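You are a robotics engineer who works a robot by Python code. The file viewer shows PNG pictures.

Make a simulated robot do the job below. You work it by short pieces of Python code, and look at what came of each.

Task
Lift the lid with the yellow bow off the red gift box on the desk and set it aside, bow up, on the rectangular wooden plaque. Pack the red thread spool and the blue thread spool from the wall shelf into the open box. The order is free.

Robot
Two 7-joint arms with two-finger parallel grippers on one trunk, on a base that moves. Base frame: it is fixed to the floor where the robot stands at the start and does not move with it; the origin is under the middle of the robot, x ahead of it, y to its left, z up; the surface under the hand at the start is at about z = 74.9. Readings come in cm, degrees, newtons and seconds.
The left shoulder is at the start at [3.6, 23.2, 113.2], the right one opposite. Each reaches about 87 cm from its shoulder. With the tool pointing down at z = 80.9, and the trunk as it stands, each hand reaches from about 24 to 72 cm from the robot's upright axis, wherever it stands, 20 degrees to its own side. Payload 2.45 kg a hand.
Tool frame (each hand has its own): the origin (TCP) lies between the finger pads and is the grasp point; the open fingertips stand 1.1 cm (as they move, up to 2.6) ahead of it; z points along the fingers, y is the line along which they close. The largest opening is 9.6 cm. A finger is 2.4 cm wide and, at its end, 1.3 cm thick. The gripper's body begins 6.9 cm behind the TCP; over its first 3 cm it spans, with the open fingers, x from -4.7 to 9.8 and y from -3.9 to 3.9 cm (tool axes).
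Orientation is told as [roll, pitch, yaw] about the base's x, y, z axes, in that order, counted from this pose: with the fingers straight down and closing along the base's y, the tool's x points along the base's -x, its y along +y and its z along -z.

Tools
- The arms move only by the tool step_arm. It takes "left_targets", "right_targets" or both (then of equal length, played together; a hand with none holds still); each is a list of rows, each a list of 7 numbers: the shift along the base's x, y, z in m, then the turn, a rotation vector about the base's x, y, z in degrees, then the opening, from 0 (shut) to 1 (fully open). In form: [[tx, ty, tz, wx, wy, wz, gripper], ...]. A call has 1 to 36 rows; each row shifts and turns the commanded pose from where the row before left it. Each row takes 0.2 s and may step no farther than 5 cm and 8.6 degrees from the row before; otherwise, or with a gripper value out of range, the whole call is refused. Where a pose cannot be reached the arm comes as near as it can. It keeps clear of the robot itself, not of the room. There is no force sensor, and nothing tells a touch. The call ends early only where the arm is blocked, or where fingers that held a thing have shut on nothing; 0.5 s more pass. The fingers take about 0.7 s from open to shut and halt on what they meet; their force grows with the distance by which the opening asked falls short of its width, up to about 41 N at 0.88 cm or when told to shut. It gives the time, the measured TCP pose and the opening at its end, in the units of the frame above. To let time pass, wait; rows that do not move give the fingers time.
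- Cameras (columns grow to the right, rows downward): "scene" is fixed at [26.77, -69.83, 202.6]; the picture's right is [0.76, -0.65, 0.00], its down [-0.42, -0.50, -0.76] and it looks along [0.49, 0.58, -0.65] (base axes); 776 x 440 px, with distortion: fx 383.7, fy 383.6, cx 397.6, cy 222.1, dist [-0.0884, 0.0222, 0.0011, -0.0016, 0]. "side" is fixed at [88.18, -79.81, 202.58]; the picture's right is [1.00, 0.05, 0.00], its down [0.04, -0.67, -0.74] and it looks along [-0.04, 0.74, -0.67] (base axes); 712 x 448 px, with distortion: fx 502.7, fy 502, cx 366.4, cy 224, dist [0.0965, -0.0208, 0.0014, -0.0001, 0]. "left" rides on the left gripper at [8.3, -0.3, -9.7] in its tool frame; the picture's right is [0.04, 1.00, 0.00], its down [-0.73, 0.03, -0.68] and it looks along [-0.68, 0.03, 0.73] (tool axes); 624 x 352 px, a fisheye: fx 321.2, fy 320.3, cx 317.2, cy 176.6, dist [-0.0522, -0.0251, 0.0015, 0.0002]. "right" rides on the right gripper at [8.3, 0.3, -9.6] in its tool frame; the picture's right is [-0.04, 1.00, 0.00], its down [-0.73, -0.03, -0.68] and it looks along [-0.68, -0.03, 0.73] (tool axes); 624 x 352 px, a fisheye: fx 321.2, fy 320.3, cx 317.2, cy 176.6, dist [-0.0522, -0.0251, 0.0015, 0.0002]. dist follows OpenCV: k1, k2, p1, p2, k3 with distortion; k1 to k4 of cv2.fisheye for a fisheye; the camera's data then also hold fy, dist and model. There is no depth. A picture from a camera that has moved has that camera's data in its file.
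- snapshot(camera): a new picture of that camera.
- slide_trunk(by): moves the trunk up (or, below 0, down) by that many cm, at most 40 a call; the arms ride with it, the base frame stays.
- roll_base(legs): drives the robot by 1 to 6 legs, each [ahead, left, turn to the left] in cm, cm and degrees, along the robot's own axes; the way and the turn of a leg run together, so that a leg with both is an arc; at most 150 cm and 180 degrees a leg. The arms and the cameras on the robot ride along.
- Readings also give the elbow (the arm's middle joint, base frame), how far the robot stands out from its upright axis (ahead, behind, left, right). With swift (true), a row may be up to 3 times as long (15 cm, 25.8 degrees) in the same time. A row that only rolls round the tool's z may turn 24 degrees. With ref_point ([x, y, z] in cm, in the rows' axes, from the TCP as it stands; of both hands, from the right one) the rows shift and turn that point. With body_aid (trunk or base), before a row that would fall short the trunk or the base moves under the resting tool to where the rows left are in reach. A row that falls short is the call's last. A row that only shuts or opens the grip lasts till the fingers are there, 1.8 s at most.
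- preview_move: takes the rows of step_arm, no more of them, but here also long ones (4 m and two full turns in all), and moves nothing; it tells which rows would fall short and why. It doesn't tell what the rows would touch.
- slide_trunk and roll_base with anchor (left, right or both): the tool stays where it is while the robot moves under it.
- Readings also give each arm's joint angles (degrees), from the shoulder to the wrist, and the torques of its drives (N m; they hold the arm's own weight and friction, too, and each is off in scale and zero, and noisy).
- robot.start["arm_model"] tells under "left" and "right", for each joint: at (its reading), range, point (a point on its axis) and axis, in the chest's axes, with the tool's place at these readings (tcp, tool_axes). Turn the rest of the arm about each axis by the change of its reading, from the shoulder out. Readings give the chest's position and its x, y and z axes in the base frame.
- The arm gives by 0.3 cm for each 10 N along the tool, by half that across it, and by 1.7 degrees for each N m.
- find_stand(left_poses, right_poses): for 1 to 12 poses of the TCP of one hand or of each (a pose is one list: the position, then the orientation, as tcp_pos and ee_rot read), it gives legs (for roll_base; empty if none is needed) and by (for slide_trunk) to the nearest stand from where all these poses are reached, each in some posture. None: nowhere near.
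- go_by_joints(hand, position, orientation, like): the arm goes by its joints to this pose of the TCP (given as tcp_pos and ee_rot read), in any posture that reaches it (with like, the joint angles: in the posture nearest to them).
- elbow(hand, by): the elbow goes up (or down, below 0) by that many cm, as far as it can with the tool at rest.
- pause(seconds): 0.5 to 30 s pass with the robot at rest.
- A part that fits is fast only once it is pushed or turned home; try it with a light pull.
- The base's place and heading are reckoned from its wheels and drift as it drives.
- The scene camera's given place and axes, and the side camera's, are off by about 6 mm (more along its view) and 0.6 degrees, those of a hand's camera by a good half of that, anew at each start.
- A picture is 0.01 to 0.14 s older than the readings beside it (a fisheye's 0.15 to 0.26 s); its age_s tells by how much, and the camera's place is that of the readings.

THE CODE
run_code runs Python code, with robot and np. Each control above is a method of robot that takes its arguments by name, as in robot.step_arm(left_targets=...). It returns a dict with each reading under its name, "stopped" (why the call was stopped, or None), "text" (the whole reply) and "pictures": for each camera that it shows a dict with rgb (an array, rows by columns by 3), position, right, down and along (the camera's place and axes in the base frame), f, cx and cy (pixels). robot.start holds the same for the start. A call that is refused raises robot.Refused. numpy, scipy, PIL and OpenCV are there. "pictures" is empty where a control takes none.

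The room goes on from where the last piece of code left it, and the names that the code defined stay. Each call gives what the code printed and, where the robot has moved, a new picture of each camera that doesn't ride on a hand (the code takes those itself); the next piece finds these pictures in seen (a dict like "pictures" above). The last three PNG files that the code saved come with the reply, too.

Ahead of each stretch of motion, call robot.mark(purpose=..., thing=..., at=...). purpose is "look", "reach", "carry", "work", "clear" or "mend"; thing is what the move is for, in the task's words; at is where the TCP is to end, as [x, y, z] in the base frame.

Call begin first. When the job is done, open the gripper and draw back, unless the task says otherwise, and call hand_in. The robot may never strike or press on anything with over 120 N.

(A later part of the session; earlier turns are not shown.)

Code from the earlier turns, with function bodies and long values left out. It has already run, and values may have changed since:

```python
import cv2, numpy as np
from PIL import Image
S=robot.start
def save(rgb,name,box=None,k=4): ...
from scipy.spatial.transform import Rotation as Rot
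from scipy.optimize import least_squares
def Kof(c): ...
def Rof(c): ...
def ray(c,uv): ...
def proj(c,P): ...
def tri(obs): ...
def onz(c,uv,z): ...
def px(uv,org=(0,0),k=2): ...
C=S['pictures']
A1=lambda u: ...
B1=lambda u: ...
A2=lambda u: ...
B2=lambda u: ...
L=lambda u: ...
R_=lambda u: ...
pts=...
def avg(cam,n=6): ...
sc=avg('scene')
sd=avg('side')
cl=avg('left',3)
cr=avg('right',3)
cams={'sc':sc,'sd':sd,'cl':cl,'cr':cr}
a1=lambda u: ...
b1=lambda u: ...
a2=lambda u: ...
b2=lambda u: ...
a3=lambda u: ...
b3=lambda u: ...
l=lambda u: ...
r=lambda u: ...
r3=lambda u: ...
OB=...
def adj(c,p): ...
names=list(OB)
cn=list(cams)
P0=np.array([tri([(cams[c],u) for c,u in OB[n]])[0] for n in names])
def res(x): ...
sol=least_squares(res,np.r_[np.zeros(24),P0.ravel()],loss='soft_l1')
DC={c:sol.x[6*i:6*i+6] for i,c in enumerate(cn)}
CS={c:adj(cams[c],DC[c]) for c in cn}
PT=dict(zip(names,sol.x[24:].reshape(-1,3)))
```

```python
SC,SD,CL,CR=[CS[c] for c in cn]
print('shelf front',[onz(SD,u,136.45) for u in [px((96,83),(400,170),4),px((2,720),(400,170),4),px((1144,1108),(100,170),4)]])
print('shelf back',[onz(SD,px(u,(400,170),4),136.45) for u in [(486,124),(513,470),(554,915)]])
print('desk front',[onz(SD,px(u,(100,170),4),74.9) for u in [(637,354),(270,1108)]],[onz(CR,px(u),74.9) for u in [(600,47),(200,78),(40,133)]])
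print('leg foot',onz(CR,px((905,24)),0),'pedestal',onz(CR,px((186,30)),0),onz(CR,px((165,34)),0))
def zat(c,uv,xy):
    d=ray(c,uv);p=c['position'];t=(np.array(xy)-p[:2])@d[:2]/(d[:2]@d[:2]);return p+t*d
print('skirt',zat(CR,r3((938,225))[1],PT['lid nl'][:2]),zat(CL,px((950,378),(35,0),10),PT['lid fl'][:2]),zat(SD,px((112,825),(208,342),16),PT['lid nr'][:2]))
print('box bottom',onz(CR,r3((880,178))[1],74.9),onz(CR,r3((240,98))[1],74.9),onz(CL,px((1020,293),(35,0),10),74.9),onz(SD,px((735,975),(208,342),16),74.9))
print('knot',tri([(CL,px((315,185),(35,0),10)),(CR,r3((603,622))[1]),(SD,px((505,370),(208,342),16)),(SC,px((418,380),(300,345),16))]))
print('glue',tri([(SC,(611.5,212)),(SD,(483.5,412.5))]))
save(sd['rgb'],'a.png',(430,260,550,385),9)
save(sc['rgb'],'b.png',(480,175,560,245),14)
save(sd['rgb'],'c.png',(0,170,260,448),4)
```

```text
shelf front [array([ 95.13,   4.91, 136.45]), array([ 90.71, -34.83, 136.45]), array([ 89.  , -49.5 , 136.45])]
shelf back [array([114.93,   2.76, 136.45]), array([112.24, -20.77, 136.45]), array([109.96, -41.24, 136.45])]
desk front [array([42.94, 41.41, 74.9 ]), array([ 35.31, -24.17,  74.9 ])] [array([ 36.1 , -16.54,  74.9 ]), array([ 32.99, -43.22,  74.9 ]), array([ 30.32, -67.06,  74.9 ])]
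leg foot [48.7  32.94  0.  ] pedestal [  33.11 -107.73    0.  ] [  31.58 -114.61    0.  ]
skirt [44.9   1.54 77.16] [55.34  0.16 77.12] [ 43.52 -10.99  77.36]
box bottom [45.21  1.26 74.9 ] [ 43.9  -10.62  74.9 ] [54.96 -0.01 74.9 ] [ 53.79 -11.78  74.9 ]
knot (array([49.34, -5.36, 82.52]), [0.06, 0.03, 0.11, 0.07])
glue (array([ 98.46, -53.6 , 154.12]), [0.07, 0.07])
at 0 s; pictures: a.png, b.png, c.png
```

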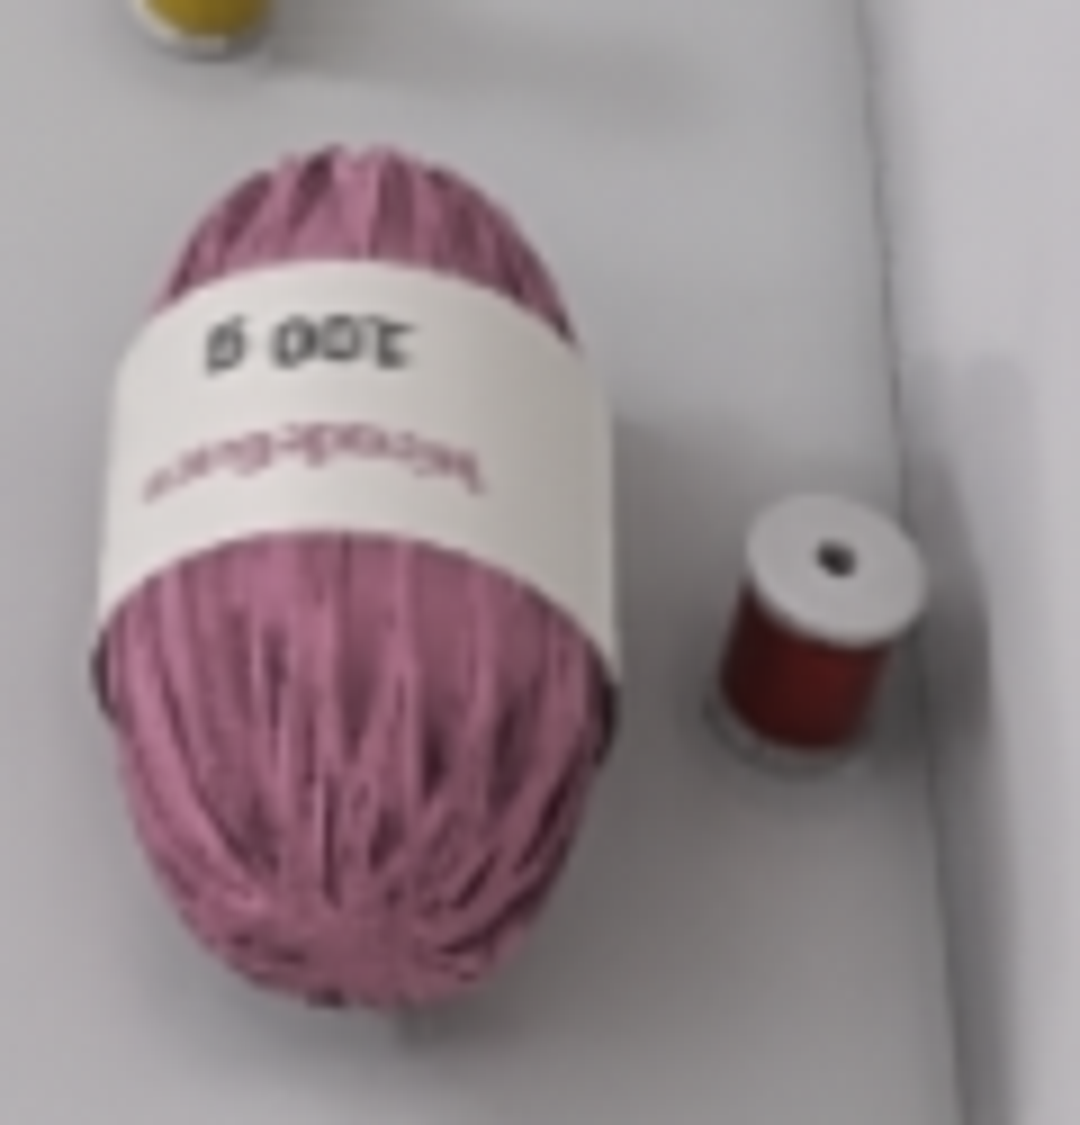

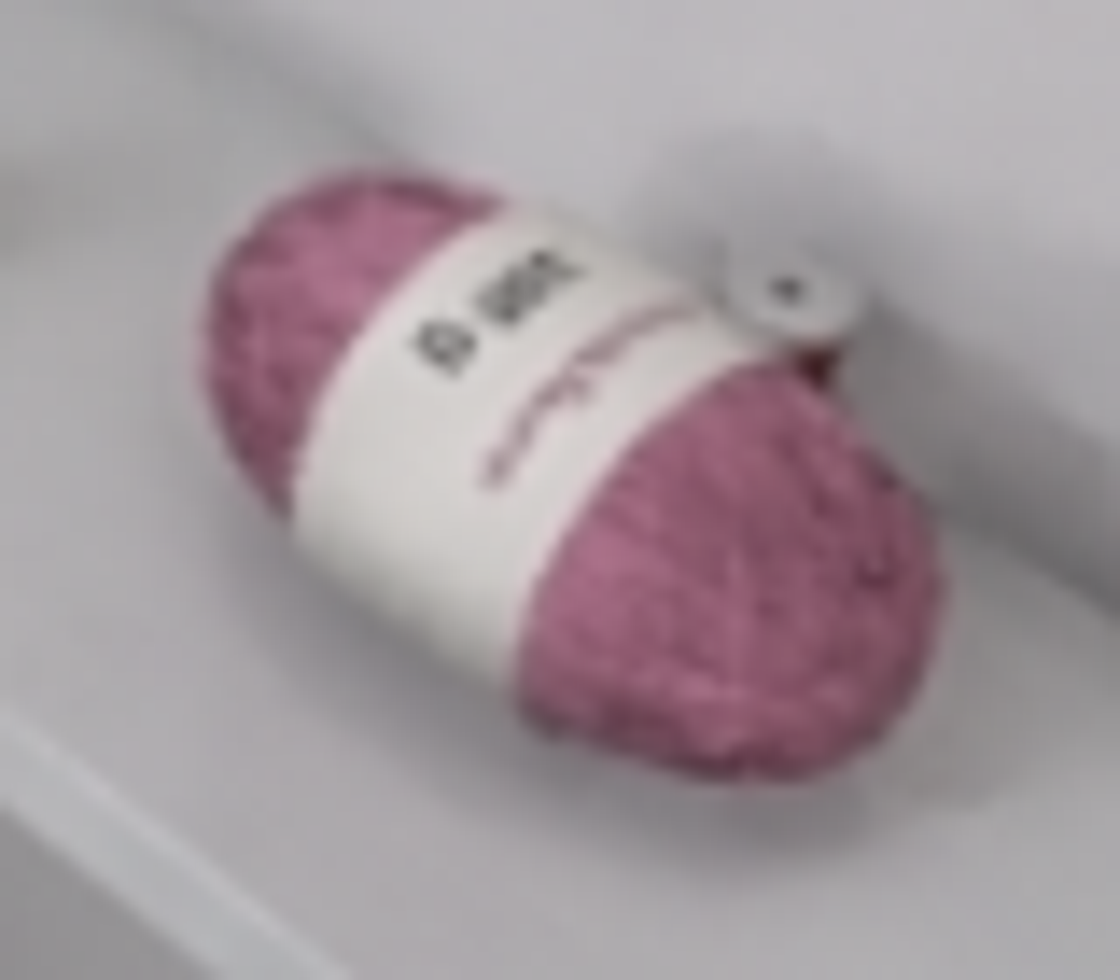

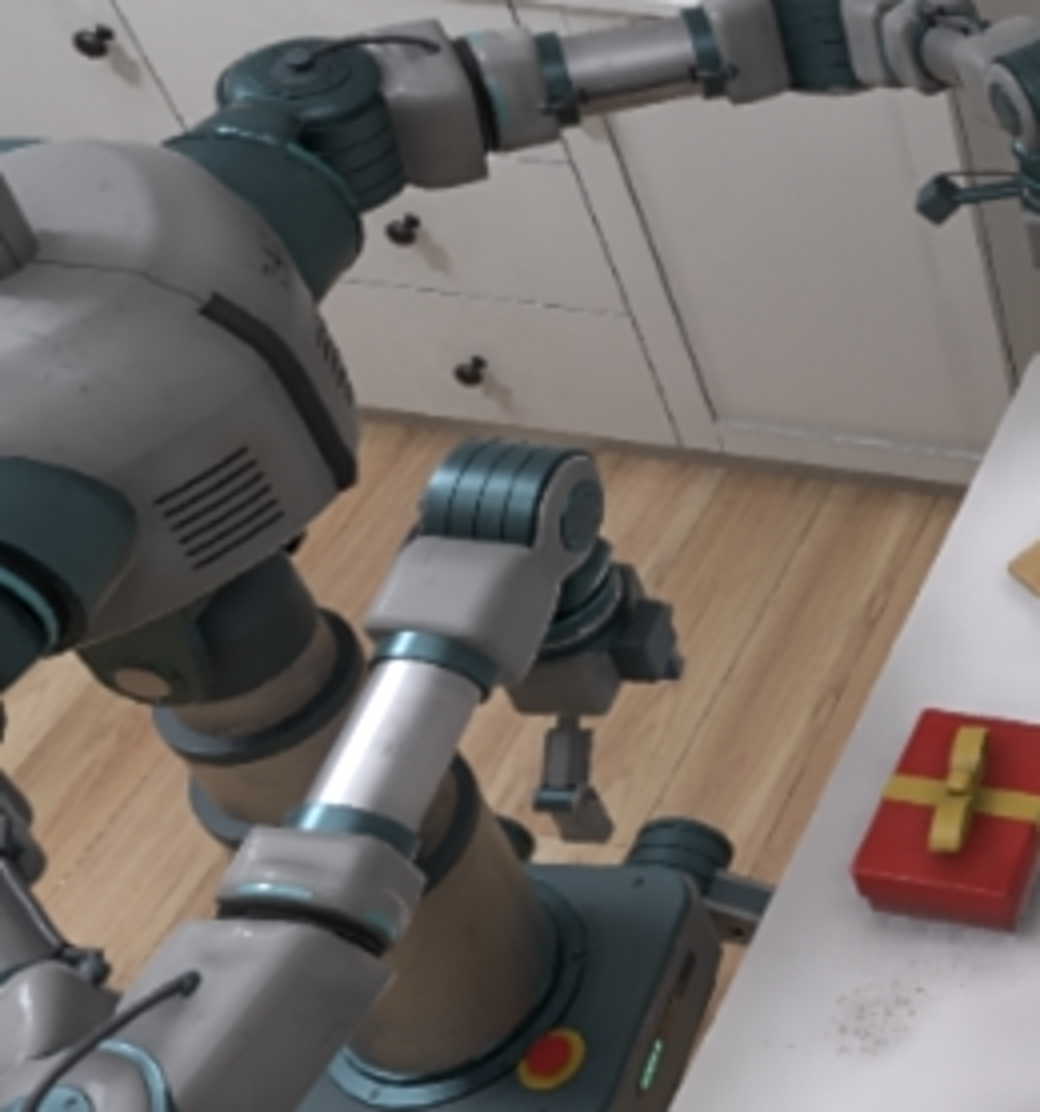

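```python
sil=[(SD,px(u,(430,260),9)) for u in [(355,143),(260,175),(185,255),(115,365),(100,520),(92,670),(125,810),(190,930),(280,995),(390,1010),(490,960),(570,840),(620,700),(615,550),(605,390),(545,265),(460,175)]]+[(SC,px(u,(480,175),14)) for u in [(370,165),(280,205),(215,290),(205,380),(245,480),(300,550),(400,630),(530,720),(650,765),(780,782),(880,730),(940,610),(910,480),(830,390),(650,255),(540,198)]]
def yres(x):
    c=x[:3];Rr=Rot.from_euler('z',x[6],degrees=True).as_matrix();ax=x[3:6];o=[]
    for cam,u in sil:
        p=(Rr.T@(cam['position']-c))/ax;d=(Rr.T@ray(cam,u))/ax;d/=np.linalg.norm(d)
        o.append((np.linalg.norm(np.cross(p,d))-1)*4.5)
    o.append((c[2]-ax[2]-136.45)*1)
    return o
ys=least_squares(yres,[100,-31,140.5,4.3,8,4.3,-6]);print(ys.x,np.array(yres(ys.x)))
print('label g',tri([(SD,px((228,347),(430,260),9)),(SC,px((447,350),(480,175),14))]),'label mid',tri([(SD,px((345,342),(430,260),9)),(SC,px((530,290),(480,175),14))]))
print('red rim',[onz(SD,px(u,(430,260),9),140.97) for u in [(746,555),(925,578),(835,558)]])
print('red bottom',zat(SD,px((785,772),(430,260),9),PT['red top'][:2]+1.55*np.array([-.39,-.92])))
TH=-6.45
ex=np.array([np.cos(np.radians(TH)),np.sin(np.radians(TH)),0]);ey=np.array([-ex[1],ex[0],0]);ez=np.array([0,0,1.])
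W=np.array([ex,ey,ez])
for n in ['blue top','yel top','red top','shelf fl','shelf bl','T corner','knot','lamptop']:print(n,W@PT[n])
print('yarn',W@ys.x[:3],'glue',W@[98.46,-53.6,154.1],'leg',W@[48.7,32.9,0],'wall',W@[109.96,-41.24,136.45])
R0=np.diag([-1.,1,-1])
def RT(e): return Rot.from_euler('xyz',e,degrees=True).as_matrix()@R0
def EU(R): return Rot.from_matrix(R@R0.T).as_euler('xyz',degrees=True)
for h in ('left','right'):
  for nm,p in (('blue',[108.4,-4.95,139.2]),('red',[108.6,-31.7,139.8])):
    for pit in (-30,-45,-60,-75):
      for flip in (0,1):
        R=RT([0,pit,TH])@(np.diag([-1,-1,1.]) if flip else np.eye(3))
        o=robot.find_stand(**{h+'_poses':[list(p)+list(EU(R))]})
        print(h,nm,pit,flip,o['text'].replace('\n',' | ')[:200])
```

```text
[100.78 -31.92 140.72   4.34   8.31   4.29  -6.87] [ 0.   -0.02 -0.1   0.12 -0.17  0.03  0.06  0.08  0.    0.    0.04 -0.02
  0.08 -0.17  0.08  0.01  0.01  0.13 -0.09 -0.1   0.07  0.13  0.08 -0.14
 -0.01 -0.01  0.03 -0.16 -0.04  0.15 -0.01 -0.11  0.03 -0.02]
label g (array([ 98.47, -30.32, 143.76]), [0.03, 0.03]) label mid (array([100.25, -30.71, 144.49]), [0.04, 0.04])
red rim [array([107.15, -31.73, 140.97]), array([109.98, -31.97, 140.97]), array([108.59, -31.68, 140.97])]
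red bottom [108.25 -33.24 137.18]
blue top [108.28   7.26 140.96]
yel top [100.88  -4.45 140.97]
red top [111.47 -19.3  140.98]
shelf fl [ 94.02  15.5  136.46]
shelf bl [113.86  15.7  136.42]
T corner [37.84 45.92 74.91]
knot [49.78  0.41 82.33]
lamptop [ 85.02  34.63 118.66]
yarn [103.73 -20.39 140.72] glue [103.86 -42.2  154.1 ] leg [44.7  38.16  0.  ] wall [113.9  -28.63 136.45]
left blue -30 0 legs: [[30.0, 7.5, 0.0], [0.0, 0.0, -60.0]] | by: 20.0
left blue -30 1 legs: [[30.0, 7.5, 0.0], [0.0, 0.0, -60.0]] | by: 20.0
left blue -45 0 legs: [[30.0, 7.5, 0.0], [0.0, 0.0, -60.0]] | by: 20.0
left blue -45 1 legs: [[30.0, 7.5, 0.0], [0.0, 0.0, -60.0]] | by: 20.0
left blue -60 0 legs: [[22.5, 0.0, 0.0], [0.0, 0.0, -60.0]] | by: 20.0
left blue -60 1 legs: [[22.5, 0.0, 0.0], [0.0, 0.0, -60.0]] | by: 20.0
left blue -75 0 legs: [[22.5, 0.0, 0.0], [0.0, 0.0, -60.0]] | by: 10.0
left blue -75 1 legs: [[22.5, 0.0, 0.0], [0.0, 0.0, -60.0]] | by: 10.0
left red -30 0 legs: [[22.5, -22.5, 0.0], [0.0, 0.0, -90.0]] | by: 20.0
left red -30 1 legs: [[22.5, -22.5, 0.0], [0.0, 0.0, -90.0]] | by: 20.0
left red -45 0 legs: [[22.5, -22.5, 0.0], [0.0, 0.0, -90.0]] | by: 20.0
left red -45 1 legs: [[22.5, -22.5, 0.0], [0.0, 0.0, -90.0]] | by: 20.0
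left red -60 0 legs: [[22.5, -22.5, 0.0], [0.0, 0.0, -60.0]] | by: 20.0
left red -60 1 legs: [[22.5, -22.5, 0.0], [0.0, 0.0, -60.0]] | by: 20.0
left red -75 0 legs: [[22.5, -22.5, 0.0], [0.0, 0.0, -60.0]] | by: 10.0
left red -75 1 legs: [[22.5, -22.5, 0.0], [0.0, 0.0, -60.0]] | by: 10.0
right blue -30 0 legs: [[30.0, 7.5, 0.0], [0.0, 0.0, 60.0]] | by: 20.0
right blue -30 1 legs: [[30.0, 7.5, 0.0], [0.0, 0.0, 60.0]] | by: 20.0
right blue -45 0 legs: [[30.0, 7.5, 0.0], [0.0, 0.0, 60.0]] | by: 10.0
right blue -45 1 legs: [[30.0, 7.5, 0.0], [0.0, 0.0, 60.0]] | by: 10.0
right blue -60 0 legs: [[30.0, 7.5, 0.0], [0.0, 0.0, 30.0]] | by: 20.0
right blue -60 1 legs: [[30.0, 7.5, 0.0], [0.0, 0.0, 30.0]] | by: 20.0
right blue -75 0 legs: [[30.0, 7.5, 0.0], [0.0, 0.0, 30.0]] | by: 10.0
right blue -75 1 legs: [[30.0, 7.5, 0.0], [0.0, 0.0, 30.0]] | by: 10.0
right red -30 0 legs: [[22.5, -15.0, 0.0], [0.0, 0.0, 60.0]] | by: 20.0
right red -30 1 legs: [[22.5, -15.0, 0.0], [0.0, 0.0, 60.0]] | by: 20.0
right red -45 0 legs: [[22.5, -15.0, 0.0], [0.0, 0.0, 60.0]] | by: 20.0
right red -45 1 legs: [[22.5, -15.0, 0.0], [0.0, 0.0, 60.0]] | by: 20.0
right red -60 0 legs: [[30.0, 7.5, 0.0], [0.0, 0.0, 30.0]] | by: 20.0
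right red -60 1 legs: [[30.0, 7.5, 0.0], [0.0, 0.0, 30.0]] | by: 20.0
right red -75 0 legs: [[30.0, 7.5, 0.0], [0.0, 0.0, 30.0]] | by: 10.0
right red -75 1 legs: [[30.0, 7.5, 0.0], [0.0, 0.0, 30.0]] | by: 10.0
at 0 s; pictures: scene, side
```

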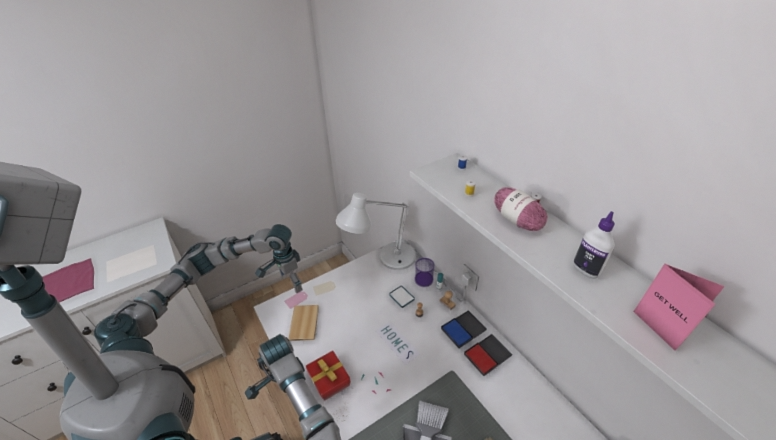

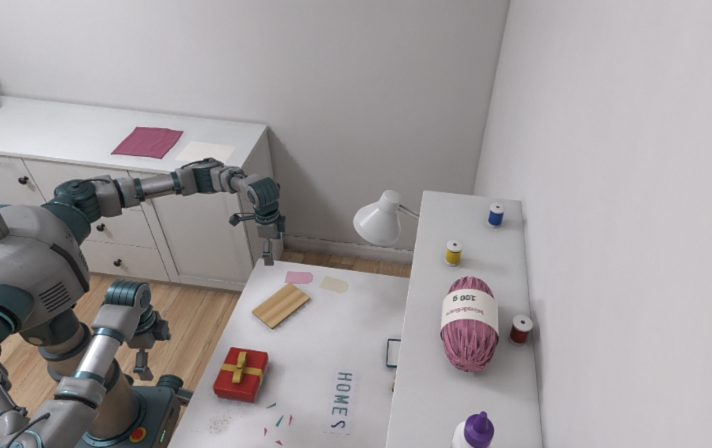

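```python
from scipy.special import comb
ST=dict(S)
def upd(o):
    ST.update({k:v for k,v in o.items() if k!='pictures'}); return o
def pose(h): return np.array(ST[h+'_tcp_pos'],float),RT(ST[h+'_ee_rot'])
GR={'left':1.,'right':1.}
def bez(Pc,s):
    n=len(Pc)-1;return sum(comb(n,i)*((1-s)**(n-i)*s**i)[:,None]*np.array(Pc[i],float) for i in range(n+1))
def ease(n,a=.25):
    t=(np.arange(n)+.5)/n;v=np.minimum(1,np.minimum(t,1-t)/a+.15);return np.r_[0,np.cumsum(v)]/v.sum()
def plan(p0,Ra,via,p1,Rb,g0,g1,v=4.5,w=8.,rs=(0,1),nmin=2,gs=(0,.8)):
    rv=Rot.from_matrix(Rb@Ra.T).as_rotvec(degrees=True)
    for n in range(nmin,80):
        s=ease(n);P=bez([p0]+list(via)+[p1],s);u=np.clip((s-rs[0])/(rs[1]-rs[0]),0,1)
        dP=np.diff(P,axis=0);dR=np.diff(u)[:,None]*rv
        if np.linalg.norm(dP,axis=1).max()<=v and np.linalg.norm(dR,axis=1).max()<=w:break
    g=g0+(g1-g0)*np.clip((s[1:]-gs[0])/(gs[1]-gs[0]),0,1)
    return np.c_[dP/100,dR,np.clip(g,0,1)].tolist()
def rows_to(h,p1,Rb=None,via=(),g=None,**k):
    p0,Ra=pose(h);return plan(p0,Ra,via,np.array(p1,float),Ra if Rb is None else Rb,GR[h],GR[h] if g is None else g,**k)
def run(h,rows):
    for i in range(0,len(rows),36):
        o=upd(robot.step_arm(**{h+'_targets':rows[i:i+36]}));GR[h]=rows[i:i+36][-1][6]
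        if o['stopped']:break
    print(h,len(rows),'rows; stopped:',o['stopped'],o[h+'_tcp_pos'],o[h+'_ee_rot'],o[h+'_gripper_width'],o[h+'_joint angles'],'t',o['t']);return o
def prev(h,rows): print(robot.preview_move(**{h+'_targets':rows})['text'])
KN=np.array([49.42,-5.36,83.25]);RL=RT([0,0,-96.5])
rows=rows_to('left',KN+[0,0,5.5],RL,via=[KN+[0,0,15]],g=.5)
prev('left',rows+[[0,0,-.055,0,0,0,.5],[0,0,.07,0,0,0,.5],[.054,.263,0,0,0,-31,.5],[0,0,-.085,0,0,0,.5]])
```

```text
every row is in reach
at 0 s; pictures: scene, side
```

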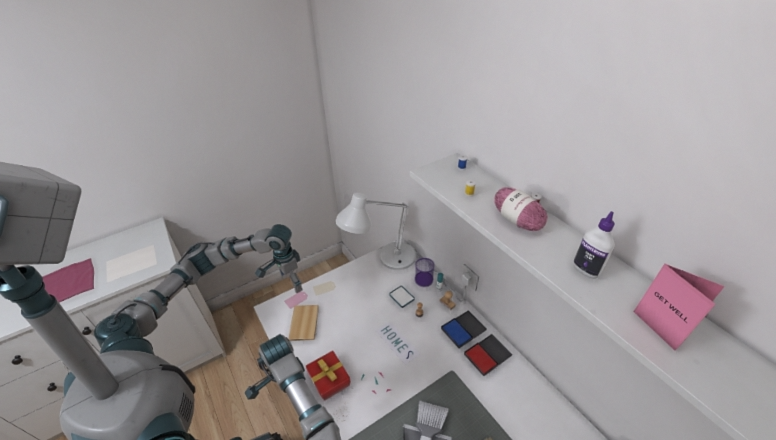

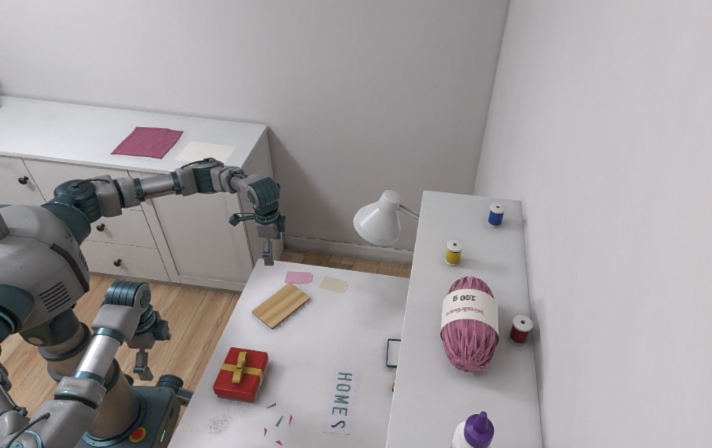

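```python
robot.mark(purpose='reach',thing='lid with the yellow bow',at=KN.tolist())
o=run('left',rows)
robot.snapshot(camera='left')
c=avg('left',2);cl1=c
from PIL import ImageDraw
def overlay(c,Ps,name,box=None,k=2):
    im=Image.fromarray(np.asarray(c['rgb']).astype(np.uint8));o=(0,0)
    if box: im=im.crop(box);o=box[:2]
    im=im.resize((int(im.width*k),int(im.height*k)),Image.BICUBIC);d=ImageDraw.Draw(im)
    if len(Ps):
      for u,v in proj(c,Ps):
        x,y=(u-o[0]+.5)*k-.5,(v-o[1]+.5)*k-.5;d.ellipse([x-2,y-2,x+2,y+2],fill=(0,255,0))
    im.save(name)
overlay(c,[PT[n] for n in('lid fl','lid nl','lid nr','lid fr')]+[[49.42,-5.36,82.5]],'a.png')
```

```text
left 15 rows; stopped: None [49.24, -5.26, 88.9] [-0.1, 0.2, -96.2] 4.85 [86.0, 7.3, -84.4, 83.0, 81.0, -93.5, -21.2] t 4.1
at 4 s; pictures: scene, side, a.png
```

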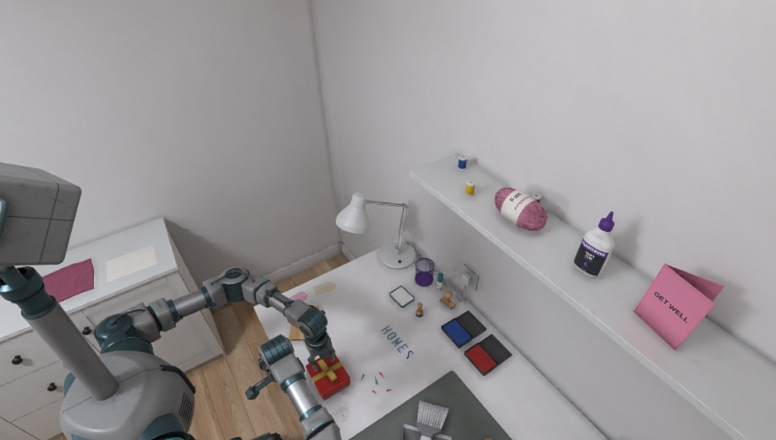

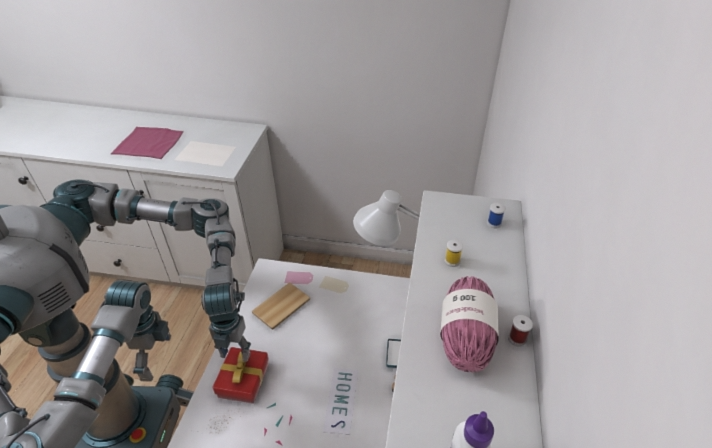

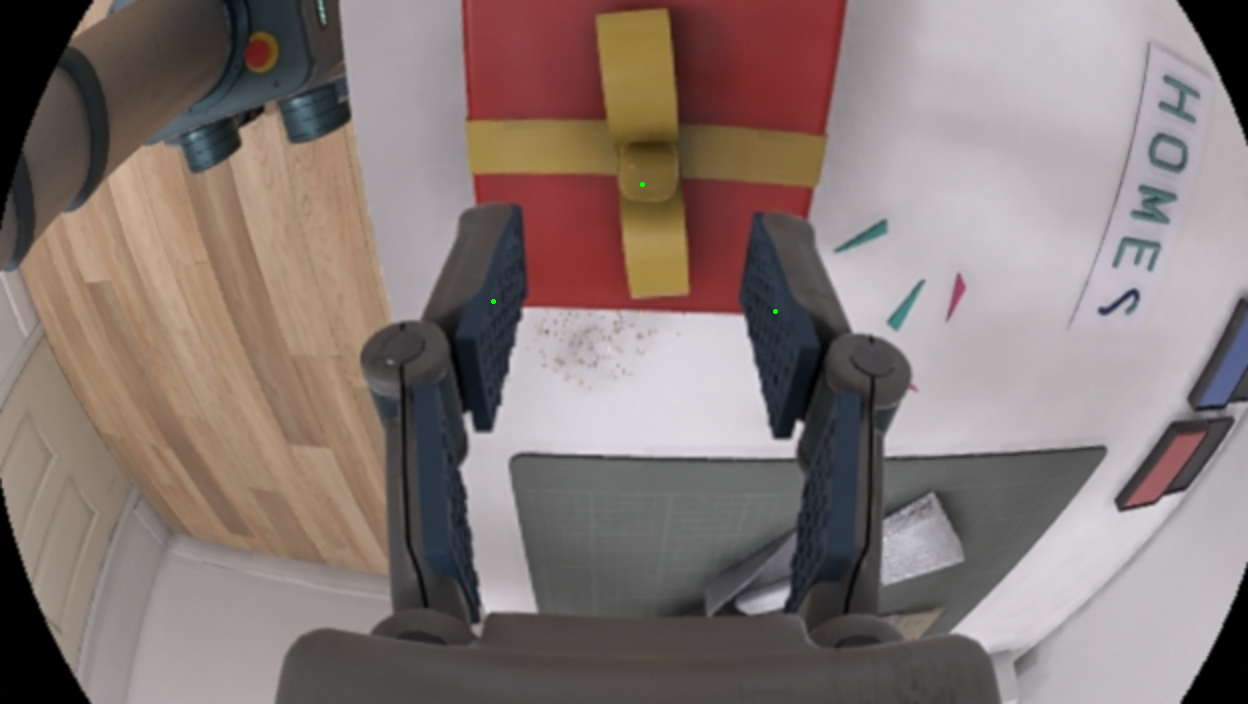

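```python
q=[onz(c,px(u),81.7) for u in [(597,15),(668,9),(631,297),(689,293)]];print(q)
d=(q[0]+q[1]-q[2]-q[3]);print('bow dir',np.degrees(np.arctan2(d[1],d[0])),np.mean(q,0))
print('knot',[onz(c,px(u),82.3) for u in[(619,175),(678,175),(648,178)]])
print('ribbon',[onz(c,px(u),80.25) for u in[(469,148),(824,160)]])
p,R=pose('left')
def intool(c,h,uv,y):
    p,R=pose(h);o=R.T@(c['position']-p);d=R.T@ray(c,uv);return o+d*(y-o[1])/d[1]
print([intool(c,'left',px(u),-2.425) for u in[(522,207),(527,285),(491,428),(474,343)]],[intool(c,'left',px(u),2.425) for u in[(754,213),(739,292),(774,435),(802,351)]])
```

```text
[array([48.56, -0.46, 81.7 ]), array([50.42, -0.41, 81.7 ]), array([48.76, -9.96, 81.7 ]), array([50.68, -9.92, 81.7 ])]
bow dir 91.41828992090102 [49.6  -5.19 81.7 ]
knot [array([48.78, -5.12, 82.3 ]), array([50.44, -5.22, 82.3 ]), array([49.59, -5.27, 82.3 ])]
ribbon [array([43.99, -4.66, 80.25]), array([55.27, -5.81, 80.25])]
[array([ 1.65, -2.42,  1.88]), array([-0.33, -2.42,  1.81]), array([ 0.14, -2.42, -2.83]), array([ 2.13, -2.42, -2.91])] [array([1.69, 2.42, 1.9 ]), array([-0.55,  2.43,  2.07]), array([-0.11,  2.42, -2.62]), array([ 2.02,  2.42, -2.76])]
at 4 s; pictures: none, as the robot has not moved
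```

```python
VIEWS={'sc':(sc,'sc',np.eye(3)),'sd':(sd,'sd',np.eye(3)),'cl':(cl,'L',RT(S['left_ee_rot'])),'cr':(cr,'R',RT(S['right_ee_rot'])),'l1':(cl1,'L',pose('left')[1])}
m=lambda u:('l1',px(u)); a4=lambda u:('sc',px(u,(300,345),16)); b4=lambda u:('sd',px(u,(208,342),16)); l4=lambda u:('cl',px(u,(35,0),10))
OB['T conf2'].append(m((867,234)));OB['T conf4'].append(m((904,309)));OB['T conf3'].append(m((956,294)));OB['T O'].append(m((1168,152)));OB['T mat'].append(m((1106,448)))
OB['T mat2']=[m((513,457)),r((443,130))]
OB['rib n l']=[m((467,122)),r3((714,275)),b4((243,343)),a4((186,538))]
OB['rib n r']=[m((471,174)),r3((598,260)),b4((197,435)),a4((220,603))]
OB['rib f l']=[m((828,136)),r3((557,785)),b4((855,435)),l4((497,530)),a4((648,265))]
OB['rib f r']=[m((819,186)),r3((460,782)),b4((818,535)),l4((400,546)),a4((690,325))]
OB['knot']=[l4((315,185)),r3((603,622)),b4((505,370)),a4((418,380)),m((648,180))]
def vadj(v,D):
    c,g,R=VIEWS[v];p=D[g];return adj(c,np.r_[R@p[:3],R@p[3:]])
def BA():
    global D,PT,CS
    names=list(OB);gn=['sc','sd','L','R']
    P0=np.array([tri([(VIEWS[c][0],u) for c,u in OB[n]])[0] for n in names])
    def res(x):
        D={g:x[6*i:6*i+6] for i,g in enumerate(gn)};cs={v:vadj(v,D) for v in VIEWS};P=x[24:].reshape(-1,3);o=[]
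        for i in range(4):
            s=1 if i<2 else .55
            o+=list(x[6*i:6*i+3]/(.5*s))+list(x[6*i+3:6*i+6]/(.4*s))
        for n,p in zip(names,P):
            for c,u in OB[n]: o+=list((proj(cs[c],p)[0]-u)/(.5 if c[0]=='s' else .8))
            if n.startswith('T '):o.append((p[2]-74.92)/.1)
        o+=[(P[0,2]-P[1,2])/.1,(P[0,2]-P[2,2])/.1,(P[3,2]-P[4,2])/.1]
        return np.array(o)
    sol=least_squares(res,np.r_[np.zeros(24),P0.ravel()],loss='soft_l1')
    print(sol.cost,sol.x[:24].reshape(4,6))
    D={g:sol.x[6*i:6*i+6] for i,g in enumerate(gn)};CS={v:vadj(v,D) for v in VIEWS};PT=dict(zip(names,sol.x[24:].reshape(-1,3)))
    for n in names: print(n,PT[n],[round(float(np.linalg.norm(proj(CS[c],PT[n])[0]-u)),1) for c,u in OB[n]])
BA()
c2=avg('right',2);save(c2['rgb'],'a.png',None,2)
```

```text
30.26494972148872 [[-0.32 -0.42  0.28 -0.    0.36 -0.28]
 [ 0.33  0.29 -0.25  0.32 -0.04  0.52]
 [-0.29  0.05  0.39 -0.   -0.02  0.19]
 [-0.19  0.    0.26  0.17  0.12 -0.03]]
blue top [108.57  -4.97 140.91] [0.1, 0.1]
yel top [ 99.91 -15.73 140.91] [0.0, 0.0]
red top [108.75 -31.67 140.92] [0.2, 0.1]
shelf fl [ 95.35   4.83 136.39] [0.5, 0.3]
shelf bl [115.06   2.77 136.35] [0.9, 0.2]
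pl1 [56.07 30.   75.8 ] [0.8, 0.1, 0.2, 1.2]
pl2 [63.67 24.14 75.84] [0.4, 0.3, 0.2, 0.4]
pl3 [53.97 11.8  75.73] [0.5, 0.2, 0.4, 1.2]
pl4 [46.47 17.54 75.83] [0.3, 0.1, 0.3]
lid fl [55.57  0.18 80.28] [0.2, 0.2, 0.4]
lid nl [45.17  1.44 80.25] [0.3, 0.1, 0.4]
lid nr [ 43.77 -10.96  80.17] [0.3, 0.3, 0.6]
lid fr [ 54.18 -12.11  80.15] [0.5, 0.0, 0.6, 1.0]
T pinkhole [62.37 33.26 74.92] [0.2, 0.1, 0.1]
T pink c [54.13 35.82 74.94] [0.4, 0.3, 0.3, 1.0]
T pink c2 [54.19 30.59 74.94] [0.1, 0.3, 0.3]
T beige c [67.34 34.57 74.89] [0.5, 0.2, 0.5]
T beige c2 [65.84 29.57 74.91] [0.0, 0.3, 0.3]
T conf [ 62.89 -21.84  74.91] [0.1, 0.5, 0.3, 0.4]
T conf2 [ 59.06 -12.19  74.9 ] [0.3, 0.1, 0.4, 0.2, 0.2]
T conf3 [ 64.63 -15.74  74.91] [0.3, 0.1, 0.6, 0.2, 0.2]
T conf4 [ 61.77 -16.65  74.89] [0.3, 0.1, 0.5, 0.4, 0.3]
T conf5 [ 58.78 -19.17  74.91] [0.2, 0.1, 0.2, 0.1]
T O [77.52 -6.1  74.98] [0.5, 0.3, 0.8, 0.5, 0.2]
T corner [42.98 41.28 74.89] [0.5, 0.6, 0.2]
T mat [ 84.58 -31.31  74.95] [0.4, 0.5, 0.3, 0.3]
lampsw [103.97  19.91  77.11] [0.1, 0.1]
lamptop [ 88.58  24.79 118.61] [0.1, 0.1]
pad1 [89.39  9.78 75.36] [0.5, 0.8, 0.9, 1.3]
pad2 [89.25  1.13 75.4 ] [0.6, 0.2, 0.4, 1.3]
knot [49.57 -5.37 82.44] [0.3, 0.1, 0.1, 0.4, 0.2]
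T mat2 [ 40.48 -26.21  74.99] [1.1, 0.5]
rib n l [44.28 -3.82 80.42] [0.2, 0.4, 0.3, 0.7]
rib n r [44.05 -5.65 80.39] [0.3, 0.5, 0.3, 0.4]
rib f l [55.18 -5.04 80.36] [0.1, 0.4, 0.1, 0.1, 0.2]
rib f r [55.01 -6.85 80.35] [0.2, 0.2, 0.3, 0.4, 0.3]
at 4 s; pictures: a.png
```

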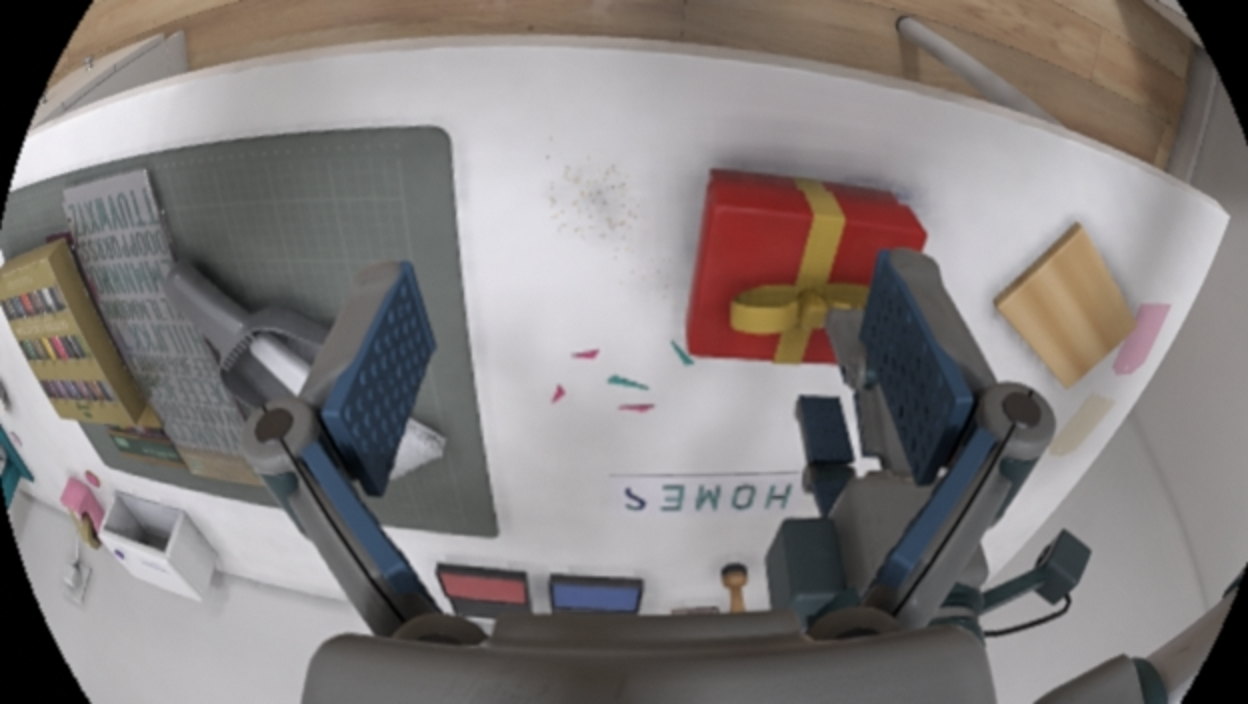

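```python
KN=np.array([49.6,-5.36,83.35]);RL=RT([0,0,-88.6])
robot.mark(purpose='reach',thing='lid with the yellow bow',at=KN.tolist())
o=run('left',rows_to('left',KN,RL,v=2.2)+[[0,0,0,0,0,0,0]])
c=avg('left',2);save(c['rgb'],'a.png',None,2)
if 1.0<o['left_gripper_width']<2.6:
    PG=pose('left')[0]
    robot.mark(purpose='carry',thing='lid with the yellow bow',at=[55.05,20.87,82.0])
    o=run('left',rows_to('left',PG+[0,0,5.5],v=1.5))
    c=avg('right',2);save(c['rgb'],'b.png',None,2)
    c=avg('left',2);save(c['rgb'],'c.png',None,2)
```

```text
left 4 rows; stopped: None [49.5, -5.44, 83.53] [0.0, -0.3, -88.9] 1.8 [80.9, 6.9, -86.5, 80.7, 76.5, -89.2, -15.5] t 5.8
left 5 rows; stopped: None [49.53, -5.36, 88.98] [0.0, -0.3, -88.9] 1.8 [86.0, 7.1, -84.0, 82.3, 80.9, -93.2, -14.4] t 7.1
at 7 s; pictures: scene, side, a.png, b.png, c.png
```

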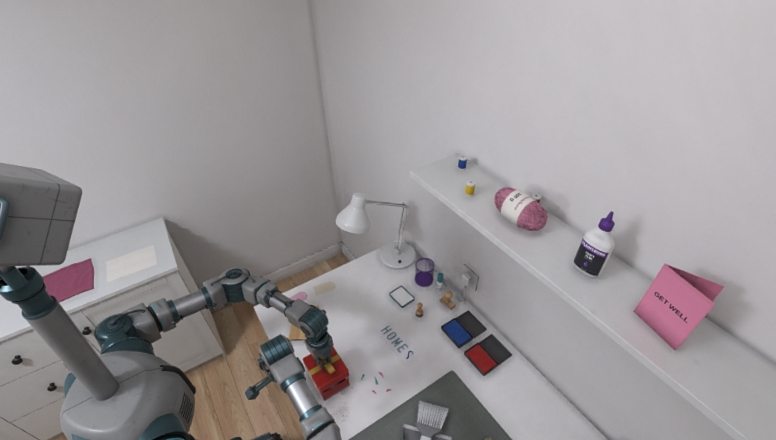

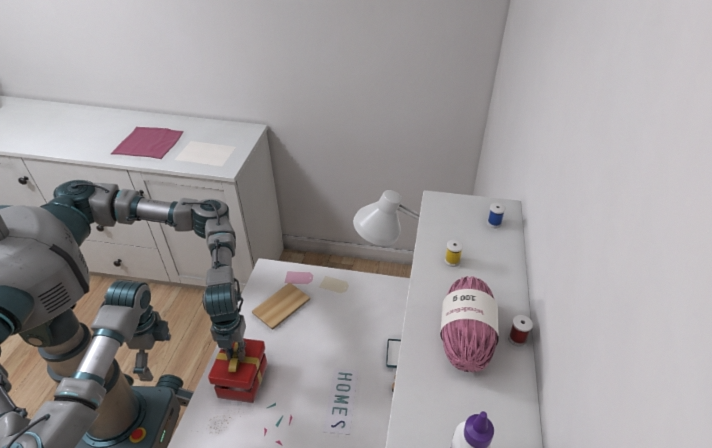

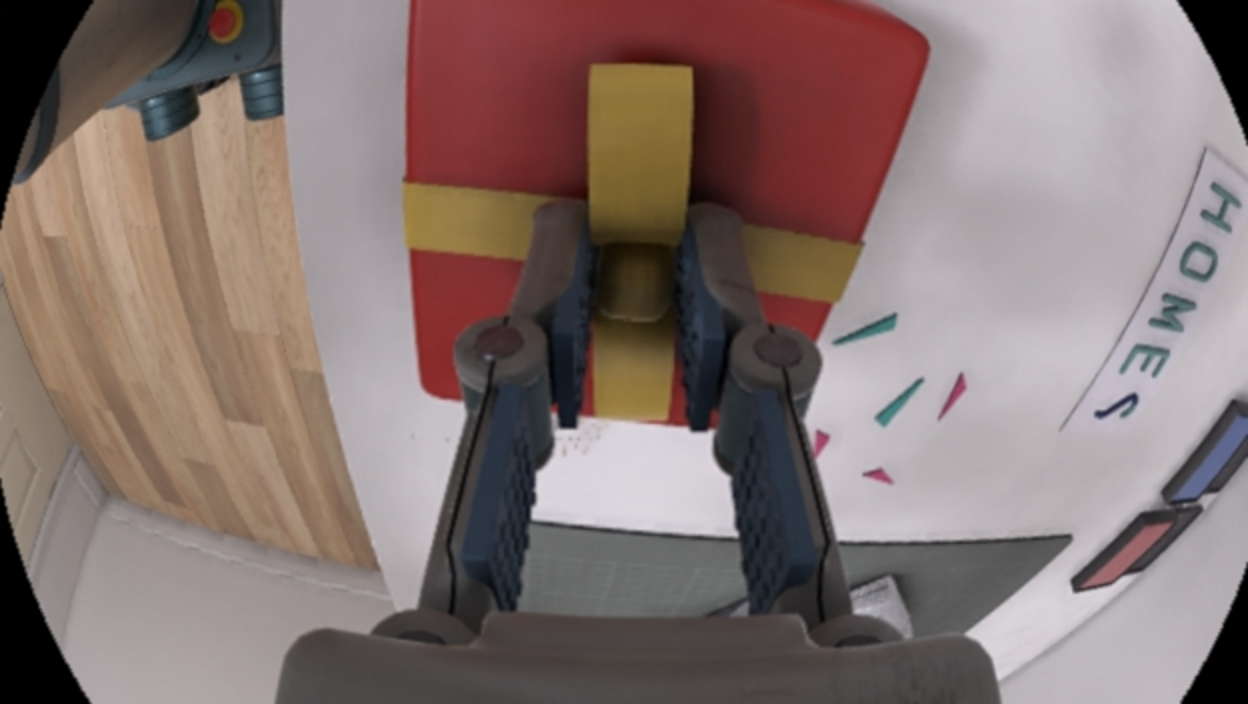

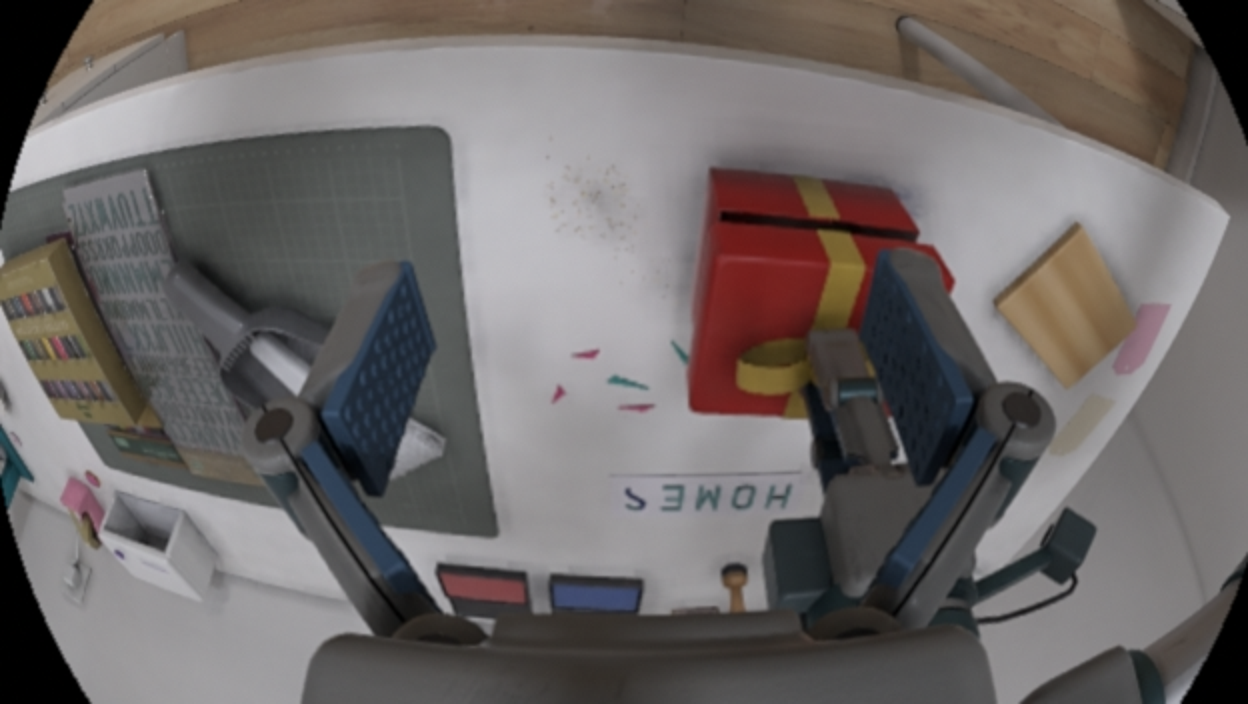

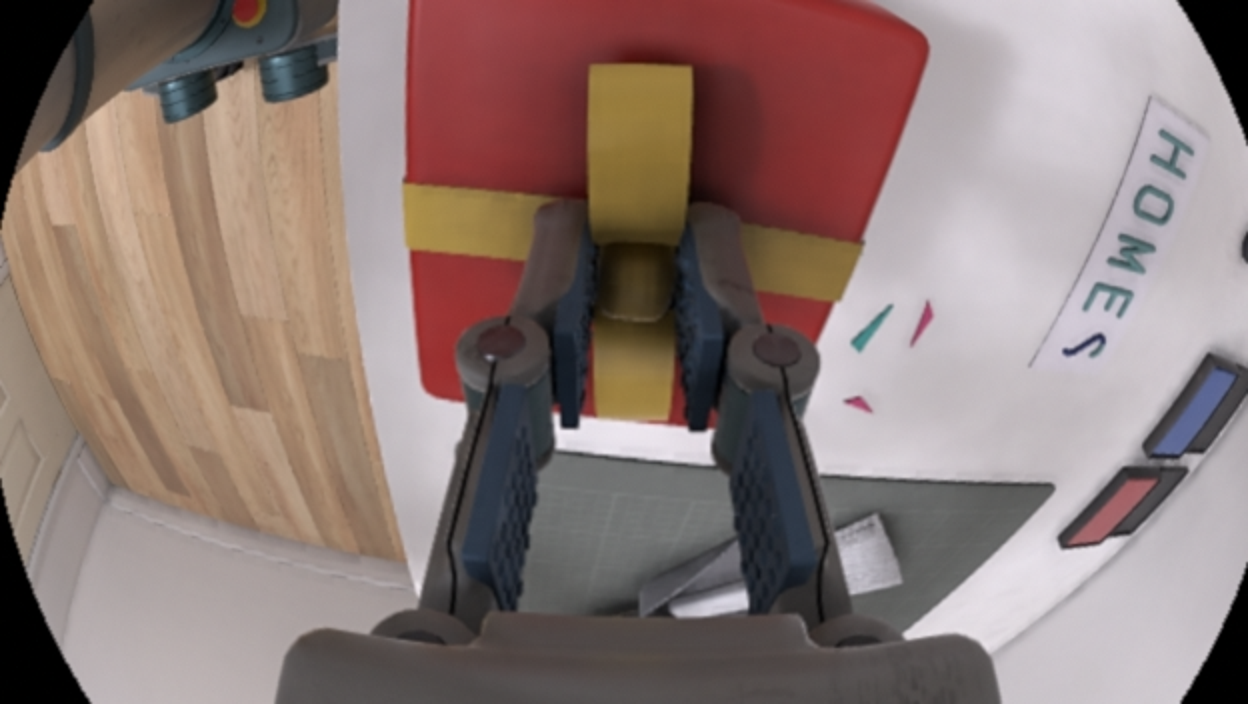

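```python
PP=np.array([55.0,20.87,82.15]);RP=RT([0,0,-88.9-31.5])
robot.mark(purpose='carry',thing='lid with the yellow bow',at=PP.tolist())
rows=rows_to('left',PP+[0,0,1.0],RP,via=[[51,2,91],[55,20.87,91.5]],v=4.2)+[[0,0,-.006,0,0,0,0],[0,0,-.004,0,0,0,0]]
o=run('left',rows);print(o['left_joint torques'])
c=avg('right',2);save(c['rgb'],'b.png',(330,60,624,260),4)
c=avg('left',2);save(c['rgb'],'c.png',None,2)
c=avg('side',3);save(c['rgb'],'a.png',(190,250,350,420),6)
```

```text
left 13 rows; stopped: None [54.93, 20.76, 82.18] [-0.1, -0.1, -120.3] 1.8 [81.0, 38.8, -86.4, 87.3, 79.8, -84.6, -71.7] t 10.6
[22.37, -1.07, 9.25, 0.12, 0.15, -0.34, 0.03]
at 11 s; pictures: scene, side, b.png, c.png, a.png
```

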